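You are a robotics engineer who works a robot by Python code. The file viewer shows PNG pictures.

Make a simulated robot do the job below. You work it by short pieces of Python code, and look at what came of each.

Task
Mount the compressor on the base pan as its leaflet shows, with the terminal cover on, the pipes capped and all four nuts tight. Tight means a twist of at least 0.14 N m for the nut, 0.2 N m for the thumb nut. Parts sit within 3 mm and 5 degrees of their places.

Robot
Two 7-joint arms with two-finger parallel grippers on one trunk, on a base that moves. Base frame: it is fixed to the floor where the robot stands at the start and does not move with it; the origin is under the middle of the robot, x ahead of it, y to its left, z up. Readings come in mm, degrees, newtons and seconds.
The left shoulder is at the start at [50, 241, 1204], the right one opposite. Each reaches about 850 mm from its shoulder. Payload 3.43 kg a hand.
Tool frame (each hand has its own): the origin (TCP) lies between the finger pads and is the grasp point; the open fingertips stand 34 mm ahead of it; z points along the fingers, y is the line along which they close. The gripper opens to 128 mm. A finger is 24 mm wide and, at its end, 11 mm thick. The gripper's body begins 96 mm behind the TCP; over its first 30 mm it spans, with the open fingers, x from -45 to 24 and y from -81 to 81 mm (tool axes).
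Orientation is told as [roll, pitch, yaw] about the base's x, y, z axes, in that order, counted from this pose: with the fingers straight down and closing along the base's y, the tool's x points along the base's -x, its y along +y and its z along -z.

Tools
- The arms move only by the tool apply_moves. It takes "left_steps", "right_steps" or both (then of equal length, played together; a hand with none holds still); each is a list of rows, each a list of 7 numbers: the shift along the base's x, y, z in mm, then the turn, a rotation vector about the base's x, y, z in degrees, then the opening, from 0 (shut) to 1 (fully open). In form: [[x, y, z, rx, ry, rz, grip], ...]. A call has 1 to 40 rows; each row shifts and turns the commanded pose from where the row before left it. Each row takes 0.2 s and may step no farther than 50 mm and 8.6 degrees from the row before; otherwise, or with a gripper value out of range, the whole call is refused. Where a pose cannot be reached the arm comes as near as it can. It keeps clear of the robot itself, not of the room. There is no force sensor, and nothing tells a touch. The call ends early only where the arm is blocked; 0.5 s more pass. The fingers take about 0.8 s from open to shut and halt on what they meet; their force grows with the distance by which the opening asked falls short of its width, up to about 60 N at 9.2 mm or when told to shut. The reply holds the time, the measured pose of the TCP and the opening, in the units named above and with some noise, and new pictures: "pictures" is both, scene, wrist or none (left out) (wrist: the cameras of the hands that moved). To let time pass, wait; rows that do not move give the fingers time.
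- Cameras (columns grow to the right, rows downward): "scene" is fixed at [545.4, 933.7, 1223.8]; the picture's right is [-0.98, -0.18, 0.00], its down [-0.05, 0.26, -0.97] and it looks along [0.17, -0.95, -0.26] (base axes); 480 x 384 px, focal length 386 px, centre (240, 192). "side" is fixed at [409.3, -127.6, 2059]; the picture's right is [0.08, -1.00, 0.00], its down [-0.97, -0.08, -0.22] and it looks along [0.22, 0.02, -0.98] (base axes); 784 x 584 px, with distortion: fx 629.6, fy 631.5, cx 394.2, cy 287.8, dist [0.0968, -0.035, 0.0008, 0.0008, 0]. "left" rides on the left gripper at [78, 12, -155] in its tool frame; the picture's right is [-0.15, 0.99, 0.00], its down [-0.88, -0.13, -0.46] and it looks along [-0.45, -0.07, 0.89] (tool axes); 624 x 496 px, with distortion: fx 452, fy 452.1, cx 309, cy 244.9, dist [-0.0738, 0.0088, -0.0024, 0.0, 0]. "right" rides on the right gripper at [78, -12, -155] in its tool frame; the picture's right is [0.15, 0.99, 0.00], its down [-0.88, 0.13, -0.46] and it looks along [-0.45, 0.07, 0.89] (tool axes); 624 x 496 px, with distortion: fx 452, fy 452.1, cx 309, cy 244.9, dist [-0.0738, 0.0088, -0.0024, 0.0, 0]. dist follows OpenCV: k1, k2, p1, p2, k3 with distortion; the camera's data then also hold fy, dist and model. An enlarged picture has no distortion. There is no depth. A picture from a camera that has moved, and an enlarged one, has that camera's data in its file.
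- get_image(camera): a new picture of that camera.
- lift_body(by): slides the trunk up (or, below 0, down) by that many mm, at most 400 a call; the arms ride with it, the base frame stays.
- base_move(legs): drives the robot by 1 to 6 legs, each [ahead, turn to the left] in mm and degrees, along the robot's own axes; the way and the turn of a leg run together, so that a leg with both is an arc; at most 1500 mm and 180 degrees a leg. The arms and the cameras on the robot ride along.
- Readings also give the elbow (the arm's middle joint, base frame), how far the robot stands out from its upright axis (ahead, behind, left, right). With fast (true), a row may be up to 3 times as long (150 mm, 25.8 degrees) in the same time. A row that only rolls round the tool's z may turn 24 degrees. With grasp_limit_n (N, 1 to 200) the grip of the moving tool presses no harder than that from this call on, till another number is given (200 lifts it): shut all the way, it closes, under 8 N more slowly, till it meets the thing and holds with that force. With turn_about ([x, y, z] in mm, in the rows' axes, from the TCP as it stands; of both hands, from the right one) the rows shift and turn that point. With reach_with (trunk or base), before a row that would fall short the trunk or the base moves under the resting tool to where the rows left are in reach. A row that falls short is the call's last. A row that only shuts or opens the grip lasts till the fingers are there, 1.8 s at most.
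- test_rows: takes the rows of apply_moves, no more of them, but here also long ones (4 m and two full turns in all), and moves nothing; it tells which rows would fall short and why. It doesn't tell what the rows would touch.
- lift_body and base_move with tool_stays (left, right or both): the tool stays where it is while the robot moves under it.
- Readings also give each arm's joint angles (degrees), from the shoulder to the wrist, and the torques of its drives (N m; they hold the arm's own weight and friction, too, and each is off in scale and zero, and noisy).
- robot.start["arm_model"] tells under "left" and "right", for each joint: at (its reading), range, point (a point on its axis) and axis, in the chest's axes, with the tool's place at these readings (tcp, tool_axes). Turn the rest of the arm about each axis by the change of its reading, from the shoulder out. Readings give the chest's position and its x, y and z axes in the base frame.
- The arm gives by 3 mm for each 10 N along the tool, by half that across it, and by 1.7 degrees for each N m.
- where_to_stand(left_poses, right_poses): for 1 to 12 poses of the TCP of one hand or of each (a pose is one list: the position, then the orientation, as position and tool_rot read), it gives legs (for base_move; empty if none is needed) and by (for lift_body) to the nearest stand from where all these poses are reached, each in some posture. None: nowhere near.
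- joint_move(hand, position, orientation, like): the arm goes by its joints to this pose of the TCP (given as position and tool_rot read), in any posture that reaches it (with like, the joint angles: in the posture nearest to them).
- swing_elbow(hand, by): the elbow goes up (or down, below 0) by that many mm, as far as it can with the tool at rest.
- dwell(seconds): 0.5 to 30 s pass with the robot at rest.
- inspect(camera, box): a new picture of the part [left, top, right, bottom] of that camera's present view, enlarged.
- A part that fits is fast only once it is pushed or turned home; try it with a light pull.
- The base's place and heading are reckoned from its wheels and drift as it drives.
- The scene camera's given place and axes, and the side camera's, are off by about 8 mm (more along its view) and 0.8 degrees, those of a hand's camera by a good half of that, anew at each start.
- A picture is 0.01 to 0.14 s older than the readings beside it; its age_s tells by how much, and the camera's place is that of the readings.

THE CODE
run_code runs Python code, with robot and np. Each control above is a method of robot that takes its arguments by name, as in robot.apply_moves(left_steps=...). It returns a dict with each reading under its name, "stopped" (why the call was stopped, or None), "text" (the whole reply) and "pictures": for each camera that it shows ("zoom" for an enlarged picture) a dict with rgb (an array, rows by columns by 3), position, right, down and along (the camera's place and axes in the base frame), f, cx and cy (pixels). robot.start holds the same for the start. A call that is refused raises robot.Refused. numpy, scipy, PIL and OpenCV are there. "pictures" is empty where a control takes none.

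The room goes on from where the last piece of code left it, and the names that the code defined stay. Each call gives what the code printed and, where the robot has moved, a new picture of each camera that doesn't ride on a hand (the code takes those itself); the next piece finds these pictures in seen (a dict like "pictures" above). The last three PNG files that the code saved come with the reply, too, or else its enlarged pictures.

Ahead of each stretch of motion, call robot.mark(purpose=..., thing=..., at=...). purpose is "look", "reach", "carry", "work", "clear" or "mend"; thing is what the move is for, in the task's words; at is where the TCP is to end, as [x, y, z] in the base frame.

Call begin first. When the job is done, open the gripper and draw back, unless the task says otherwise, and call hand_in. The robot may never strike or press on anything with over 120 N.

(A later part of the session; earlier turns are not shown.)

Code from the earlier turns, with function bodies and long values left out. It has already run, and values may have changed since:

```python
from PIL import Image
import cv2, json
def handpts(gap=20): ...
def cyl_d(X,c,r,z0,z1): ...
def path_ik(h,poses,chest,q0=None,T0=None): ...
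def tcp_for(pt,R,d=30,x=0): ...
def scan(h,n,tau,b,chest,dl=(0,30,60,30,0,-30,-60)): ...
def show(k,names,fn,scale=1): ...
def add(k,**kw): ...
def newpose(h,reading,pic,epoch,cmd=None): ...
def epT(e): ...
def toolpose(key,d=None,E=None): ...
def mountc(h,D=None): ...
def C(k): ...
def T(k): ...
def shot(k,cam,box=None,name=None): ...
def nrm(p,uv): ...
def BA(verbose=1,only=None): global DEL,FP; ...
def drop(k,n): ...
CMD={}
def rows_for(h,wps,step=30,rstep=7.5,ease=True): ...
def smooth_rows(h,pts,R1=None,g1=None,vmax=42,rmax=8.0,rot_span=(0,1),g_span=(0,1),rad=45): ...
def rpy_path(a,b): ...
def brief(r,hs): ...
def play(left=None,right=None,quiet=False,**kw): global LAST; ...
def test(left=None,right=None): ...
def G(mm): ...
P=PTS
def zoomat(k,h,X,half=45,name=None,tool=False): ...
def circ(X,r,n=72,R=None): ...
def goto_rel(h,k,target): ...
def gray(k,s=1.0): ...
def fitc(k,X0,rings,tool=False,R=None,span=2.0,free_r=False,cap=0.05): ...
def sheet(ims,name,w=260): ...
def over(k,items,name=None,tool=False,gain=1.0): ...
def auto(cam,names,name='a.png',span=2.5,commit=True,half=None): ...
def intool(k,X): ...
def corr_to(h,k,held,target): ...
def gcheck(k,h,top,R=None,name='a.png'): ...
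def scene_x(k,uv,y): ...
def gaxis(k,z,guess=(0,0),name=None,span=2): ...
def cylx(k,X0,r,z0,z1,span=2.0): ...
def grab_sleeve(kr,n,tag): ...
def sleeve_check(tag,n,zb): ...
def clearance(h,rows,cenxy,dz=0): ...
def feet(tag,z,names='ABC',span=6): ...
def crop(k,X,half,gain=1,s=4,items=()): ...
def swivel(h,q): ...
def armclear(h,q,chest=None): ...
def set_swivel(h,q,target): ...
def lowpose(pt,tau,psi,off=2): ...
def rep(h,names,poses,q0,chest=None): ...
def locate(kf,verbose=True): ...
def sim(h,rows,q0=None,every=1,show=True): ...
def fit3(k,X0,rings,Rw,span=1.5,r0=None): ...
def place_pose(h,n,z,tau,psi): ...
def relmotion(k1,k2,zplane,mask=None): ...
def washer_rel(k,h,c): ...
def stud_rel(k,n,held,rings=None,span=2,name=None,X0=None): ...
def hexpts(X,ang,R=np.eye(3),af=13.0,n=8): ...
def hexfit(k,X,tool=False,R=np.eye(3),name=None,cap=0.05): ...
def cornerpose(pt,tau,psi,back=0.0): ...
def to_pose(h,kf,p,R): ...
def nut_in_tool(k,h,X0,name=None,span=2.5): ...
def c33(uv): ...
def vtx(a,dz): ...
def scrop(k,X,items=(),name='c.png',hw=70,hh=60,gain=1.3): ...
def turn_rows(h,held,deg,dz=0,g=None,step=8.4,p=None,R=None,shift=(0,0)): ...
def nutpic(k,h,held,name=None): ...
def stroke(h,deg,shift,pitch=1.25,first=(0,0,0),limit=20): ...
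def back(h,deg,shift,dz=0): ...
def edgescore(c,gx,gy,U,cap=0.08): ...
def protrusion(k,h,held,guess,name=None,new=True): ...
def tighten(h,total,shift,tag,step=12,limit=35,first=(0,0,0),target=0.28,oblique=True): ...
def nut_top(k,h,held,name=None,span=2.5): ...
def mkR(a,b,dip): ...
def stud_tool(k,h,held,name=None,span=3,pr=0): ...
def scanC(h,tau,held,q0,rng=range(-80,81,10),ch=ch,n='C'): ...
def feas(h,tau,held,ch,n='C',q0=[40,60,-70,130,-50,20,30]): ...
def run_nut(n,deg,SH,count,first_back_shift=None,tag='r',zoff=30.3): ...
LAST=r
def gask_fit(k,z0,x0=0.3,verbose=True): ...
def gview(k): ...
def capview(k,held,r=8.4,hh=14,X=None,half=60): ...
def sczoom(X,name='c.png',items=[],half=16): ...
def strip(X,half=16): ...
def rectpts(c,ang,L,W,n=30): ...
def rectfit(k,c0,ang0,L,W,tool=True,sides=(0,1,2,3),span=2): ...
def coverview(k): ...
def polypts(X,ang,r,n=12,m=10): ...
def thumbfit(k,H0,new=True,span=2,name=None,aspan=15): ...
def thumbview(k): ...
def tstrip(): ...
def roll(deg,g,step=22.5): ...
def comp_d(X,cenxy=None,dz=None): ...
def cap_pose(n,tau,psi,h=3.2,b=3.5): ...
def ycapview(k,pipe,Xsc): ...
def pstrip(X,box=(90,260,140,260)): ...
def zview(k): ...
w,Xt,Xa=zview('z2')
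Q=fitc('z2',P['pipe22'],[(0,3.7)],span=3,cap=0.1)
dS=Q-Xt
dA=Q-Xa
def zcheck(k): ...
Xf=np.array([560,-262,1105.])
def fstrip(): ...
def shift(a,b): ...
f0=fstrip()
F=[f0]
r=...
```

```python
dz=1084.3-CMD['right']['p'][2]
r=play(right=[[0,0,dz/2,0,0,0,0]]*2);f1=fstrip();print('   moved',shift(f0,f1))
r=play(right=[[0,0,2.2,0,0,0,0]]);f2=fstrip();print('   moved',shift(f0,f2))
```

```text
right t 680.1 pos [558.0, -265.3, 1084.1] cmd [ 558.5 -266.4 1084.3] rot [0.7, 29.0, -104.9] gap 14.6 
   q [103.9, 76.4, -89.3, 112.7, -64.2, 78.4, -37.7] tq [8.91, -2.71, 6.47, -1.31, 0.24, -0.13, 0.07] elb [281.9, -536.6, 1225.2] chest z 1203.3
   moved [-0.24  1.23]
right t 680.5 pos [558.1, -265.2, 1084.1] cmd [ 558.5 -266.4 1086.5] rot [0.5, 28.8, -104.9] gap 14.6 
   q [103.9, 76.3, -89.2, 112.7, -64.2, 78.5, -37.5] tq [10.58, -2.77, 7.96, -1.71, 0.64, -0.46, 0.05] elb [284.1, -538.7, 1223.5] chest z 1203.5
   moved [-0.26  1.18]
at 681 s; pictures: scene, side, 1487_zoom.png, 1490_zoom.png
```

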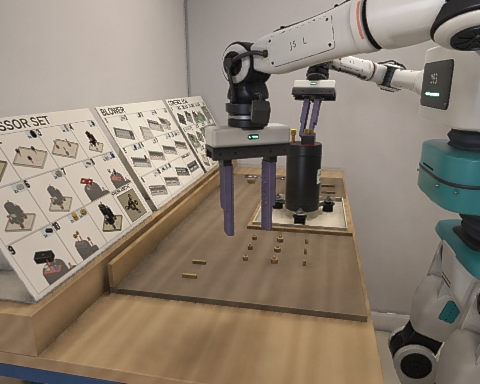

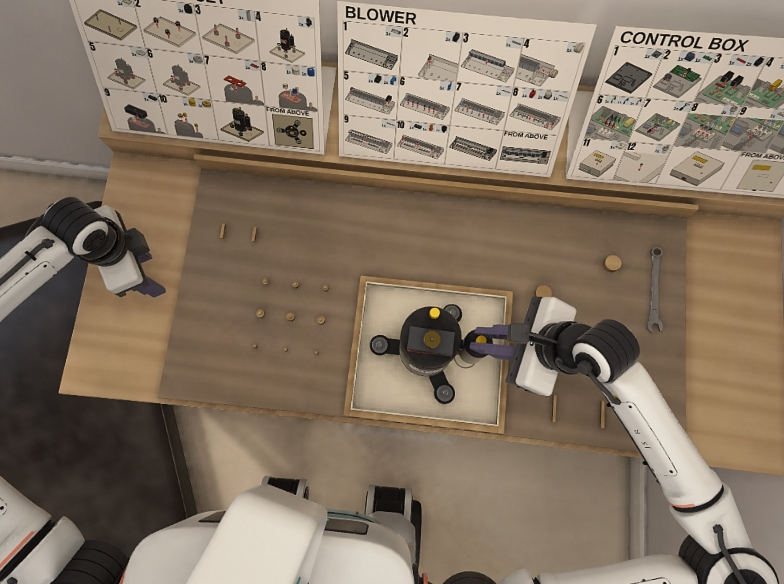

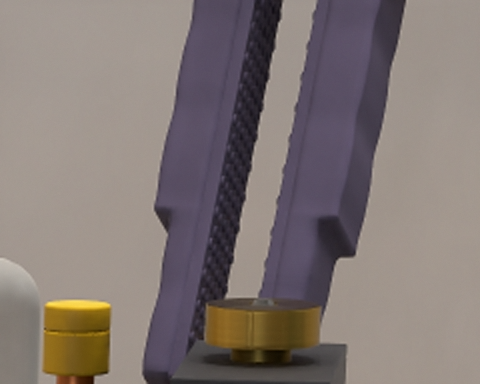

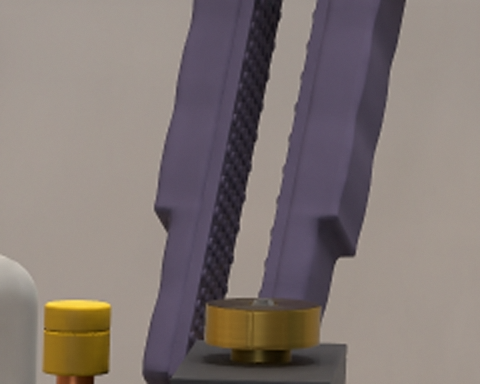

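```python
p=CMD['right']['p'].copy();end=np.array([528.,-375.,1140.])
robot.mark(purpose='clear',thing='yellow cap',at=[float(x) for x in end])
play(right=[[0,0,-2.0,0,0,0,G(24)]],quiet=True);p=CMD['right']['p'].copy()
rr=smooth_rows('right',[p+[-3,-10,42],end],None,g1=G(70),g_span=(.45,1),rad=30)
q,o=sim('right',rr);test(right=rr)
r=play(right=rr)
zoomat('f1','right',P['pipe22']+[0,25,-5],100)
Xc2=fitc('f1',P['pipe22']+[0,0,5.7],[(0,7.75)],span=3,cap=0.1);print(Xc2-P['pipe22'])
over('f1',[],'a.png',gain=1.4)
zoomat('f2','side',np.array([560,-185,950.]),75,'b.png')
zoomat('f3','scene',np.array([565,-150,960.]),58);im=over('f3',[],gain=1.3);Image.fromarray(im).resize((960,768),Image.BICUBIC).save('c.png')
```

```text
ik err max 0.0 
 arm [244 277 304 316] 
 hand [ 24  56  87 113] 
 end q [110.  86. -85. 102. -59.  97. -51.] swivel -16
right_steps every row is in reach
right t 682.5 pos [527.0, -376.2, 1139.6] cmd [ 528. -375. 1140.] rot [0.6, 29.3, -104.6] gap 69.6 
   q [107.4, 85.8, -82.0, 101.6, -58.8, 96.9, -51.1] tq [6.51, -4.05, 6.17, -0.77, 0.37, -0.24, 0.04] elb [230.2, -550.3, 1216.0] chest z 1203.7
[-0.26 -0.07  5.7 ]
at 683 s; pictures: scene, side, a.png, b.png, c.png
```

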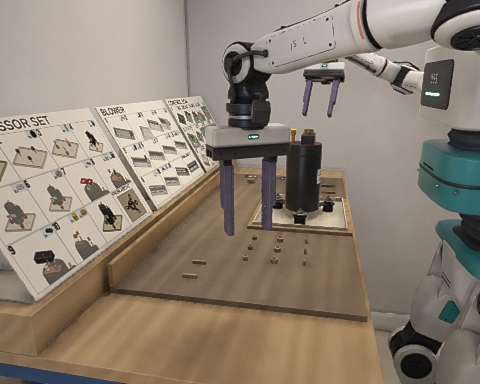

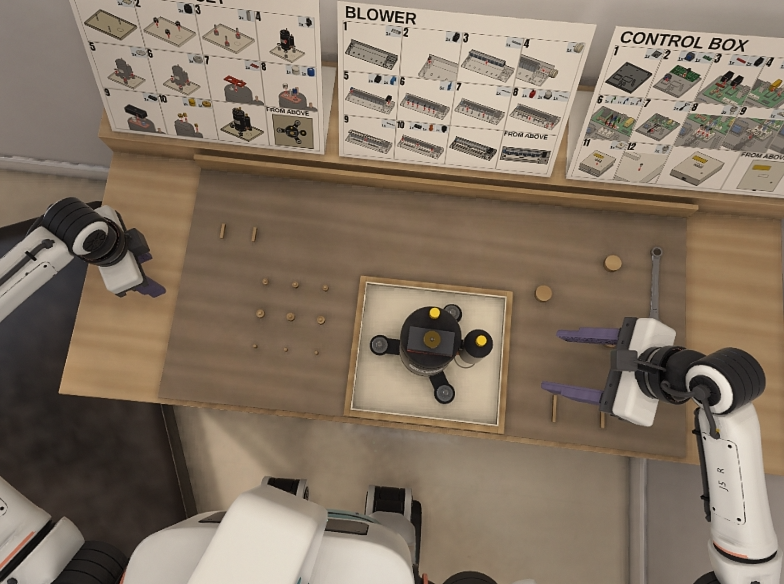

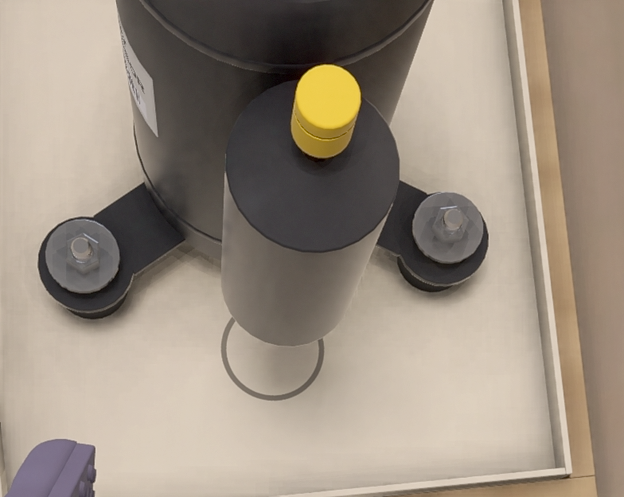

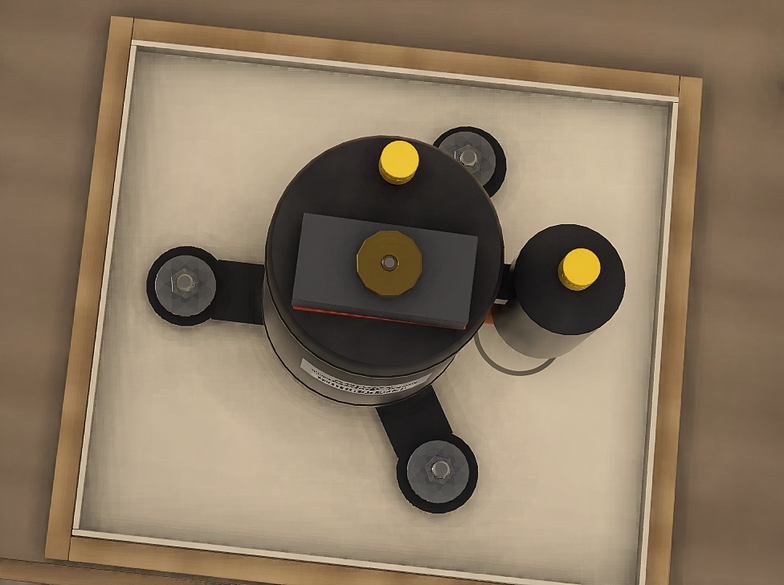

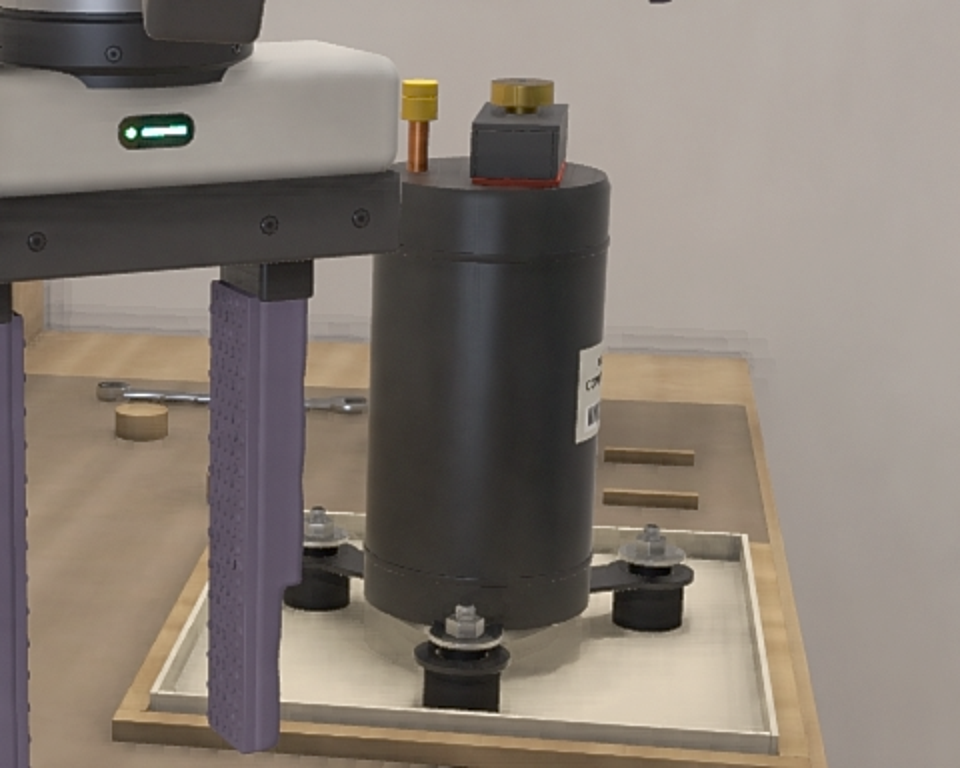

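```python
ims=[]
for n in 'ABC':
    zoomat('fn','scene',P[n]+[0,0,-14],14);im=over('fn',[circ(P[n],3),circ(P[n]-[0,0,5.05],7.4),circ(P[n]-[0,0,11.55],15)],gain=1.4);ims.append(im[60:330,120:360])
Image.fromarray(np.hstack(ims)).resize((1440,540),Image.BICUBIC).save('c.png')
print(LAST['left_finger_gap'],LAST['right_finger_gap'],LAST['left_position'],LAST['right_position'])
```

```text
56.2 69.6 [642.9, 321.9, 1004.8] [527.0, -376.2, 1139.6]
at 683 s; pictures: c.png
```

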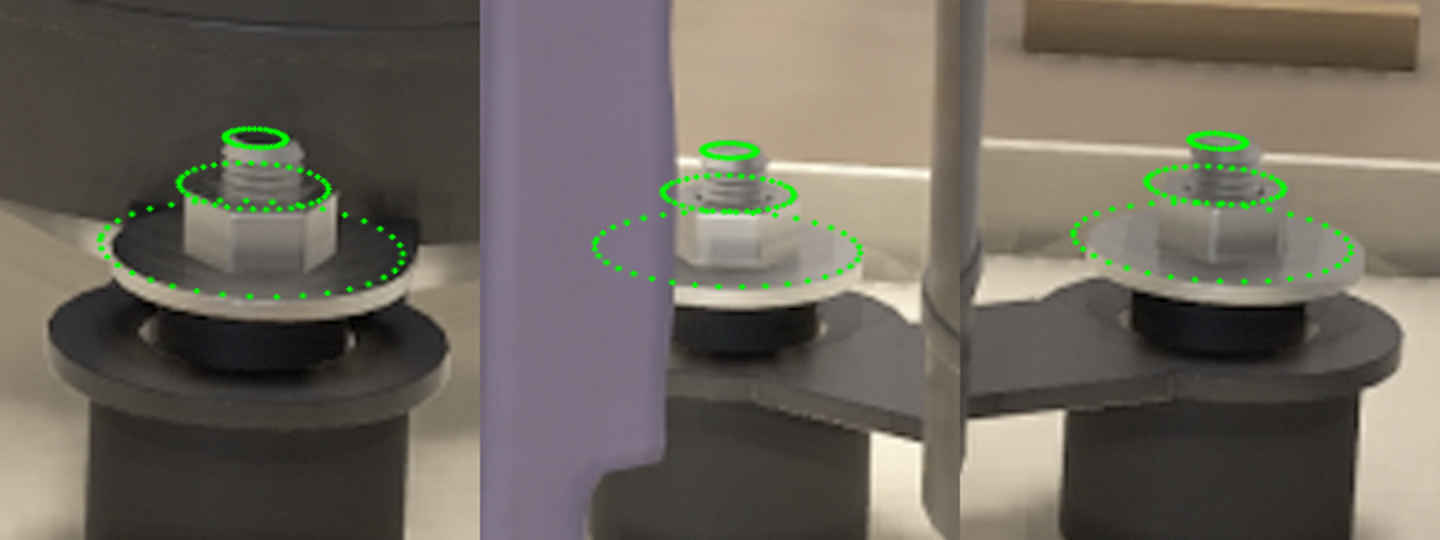

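Request:
hand_in()

```text
Handed in.
```

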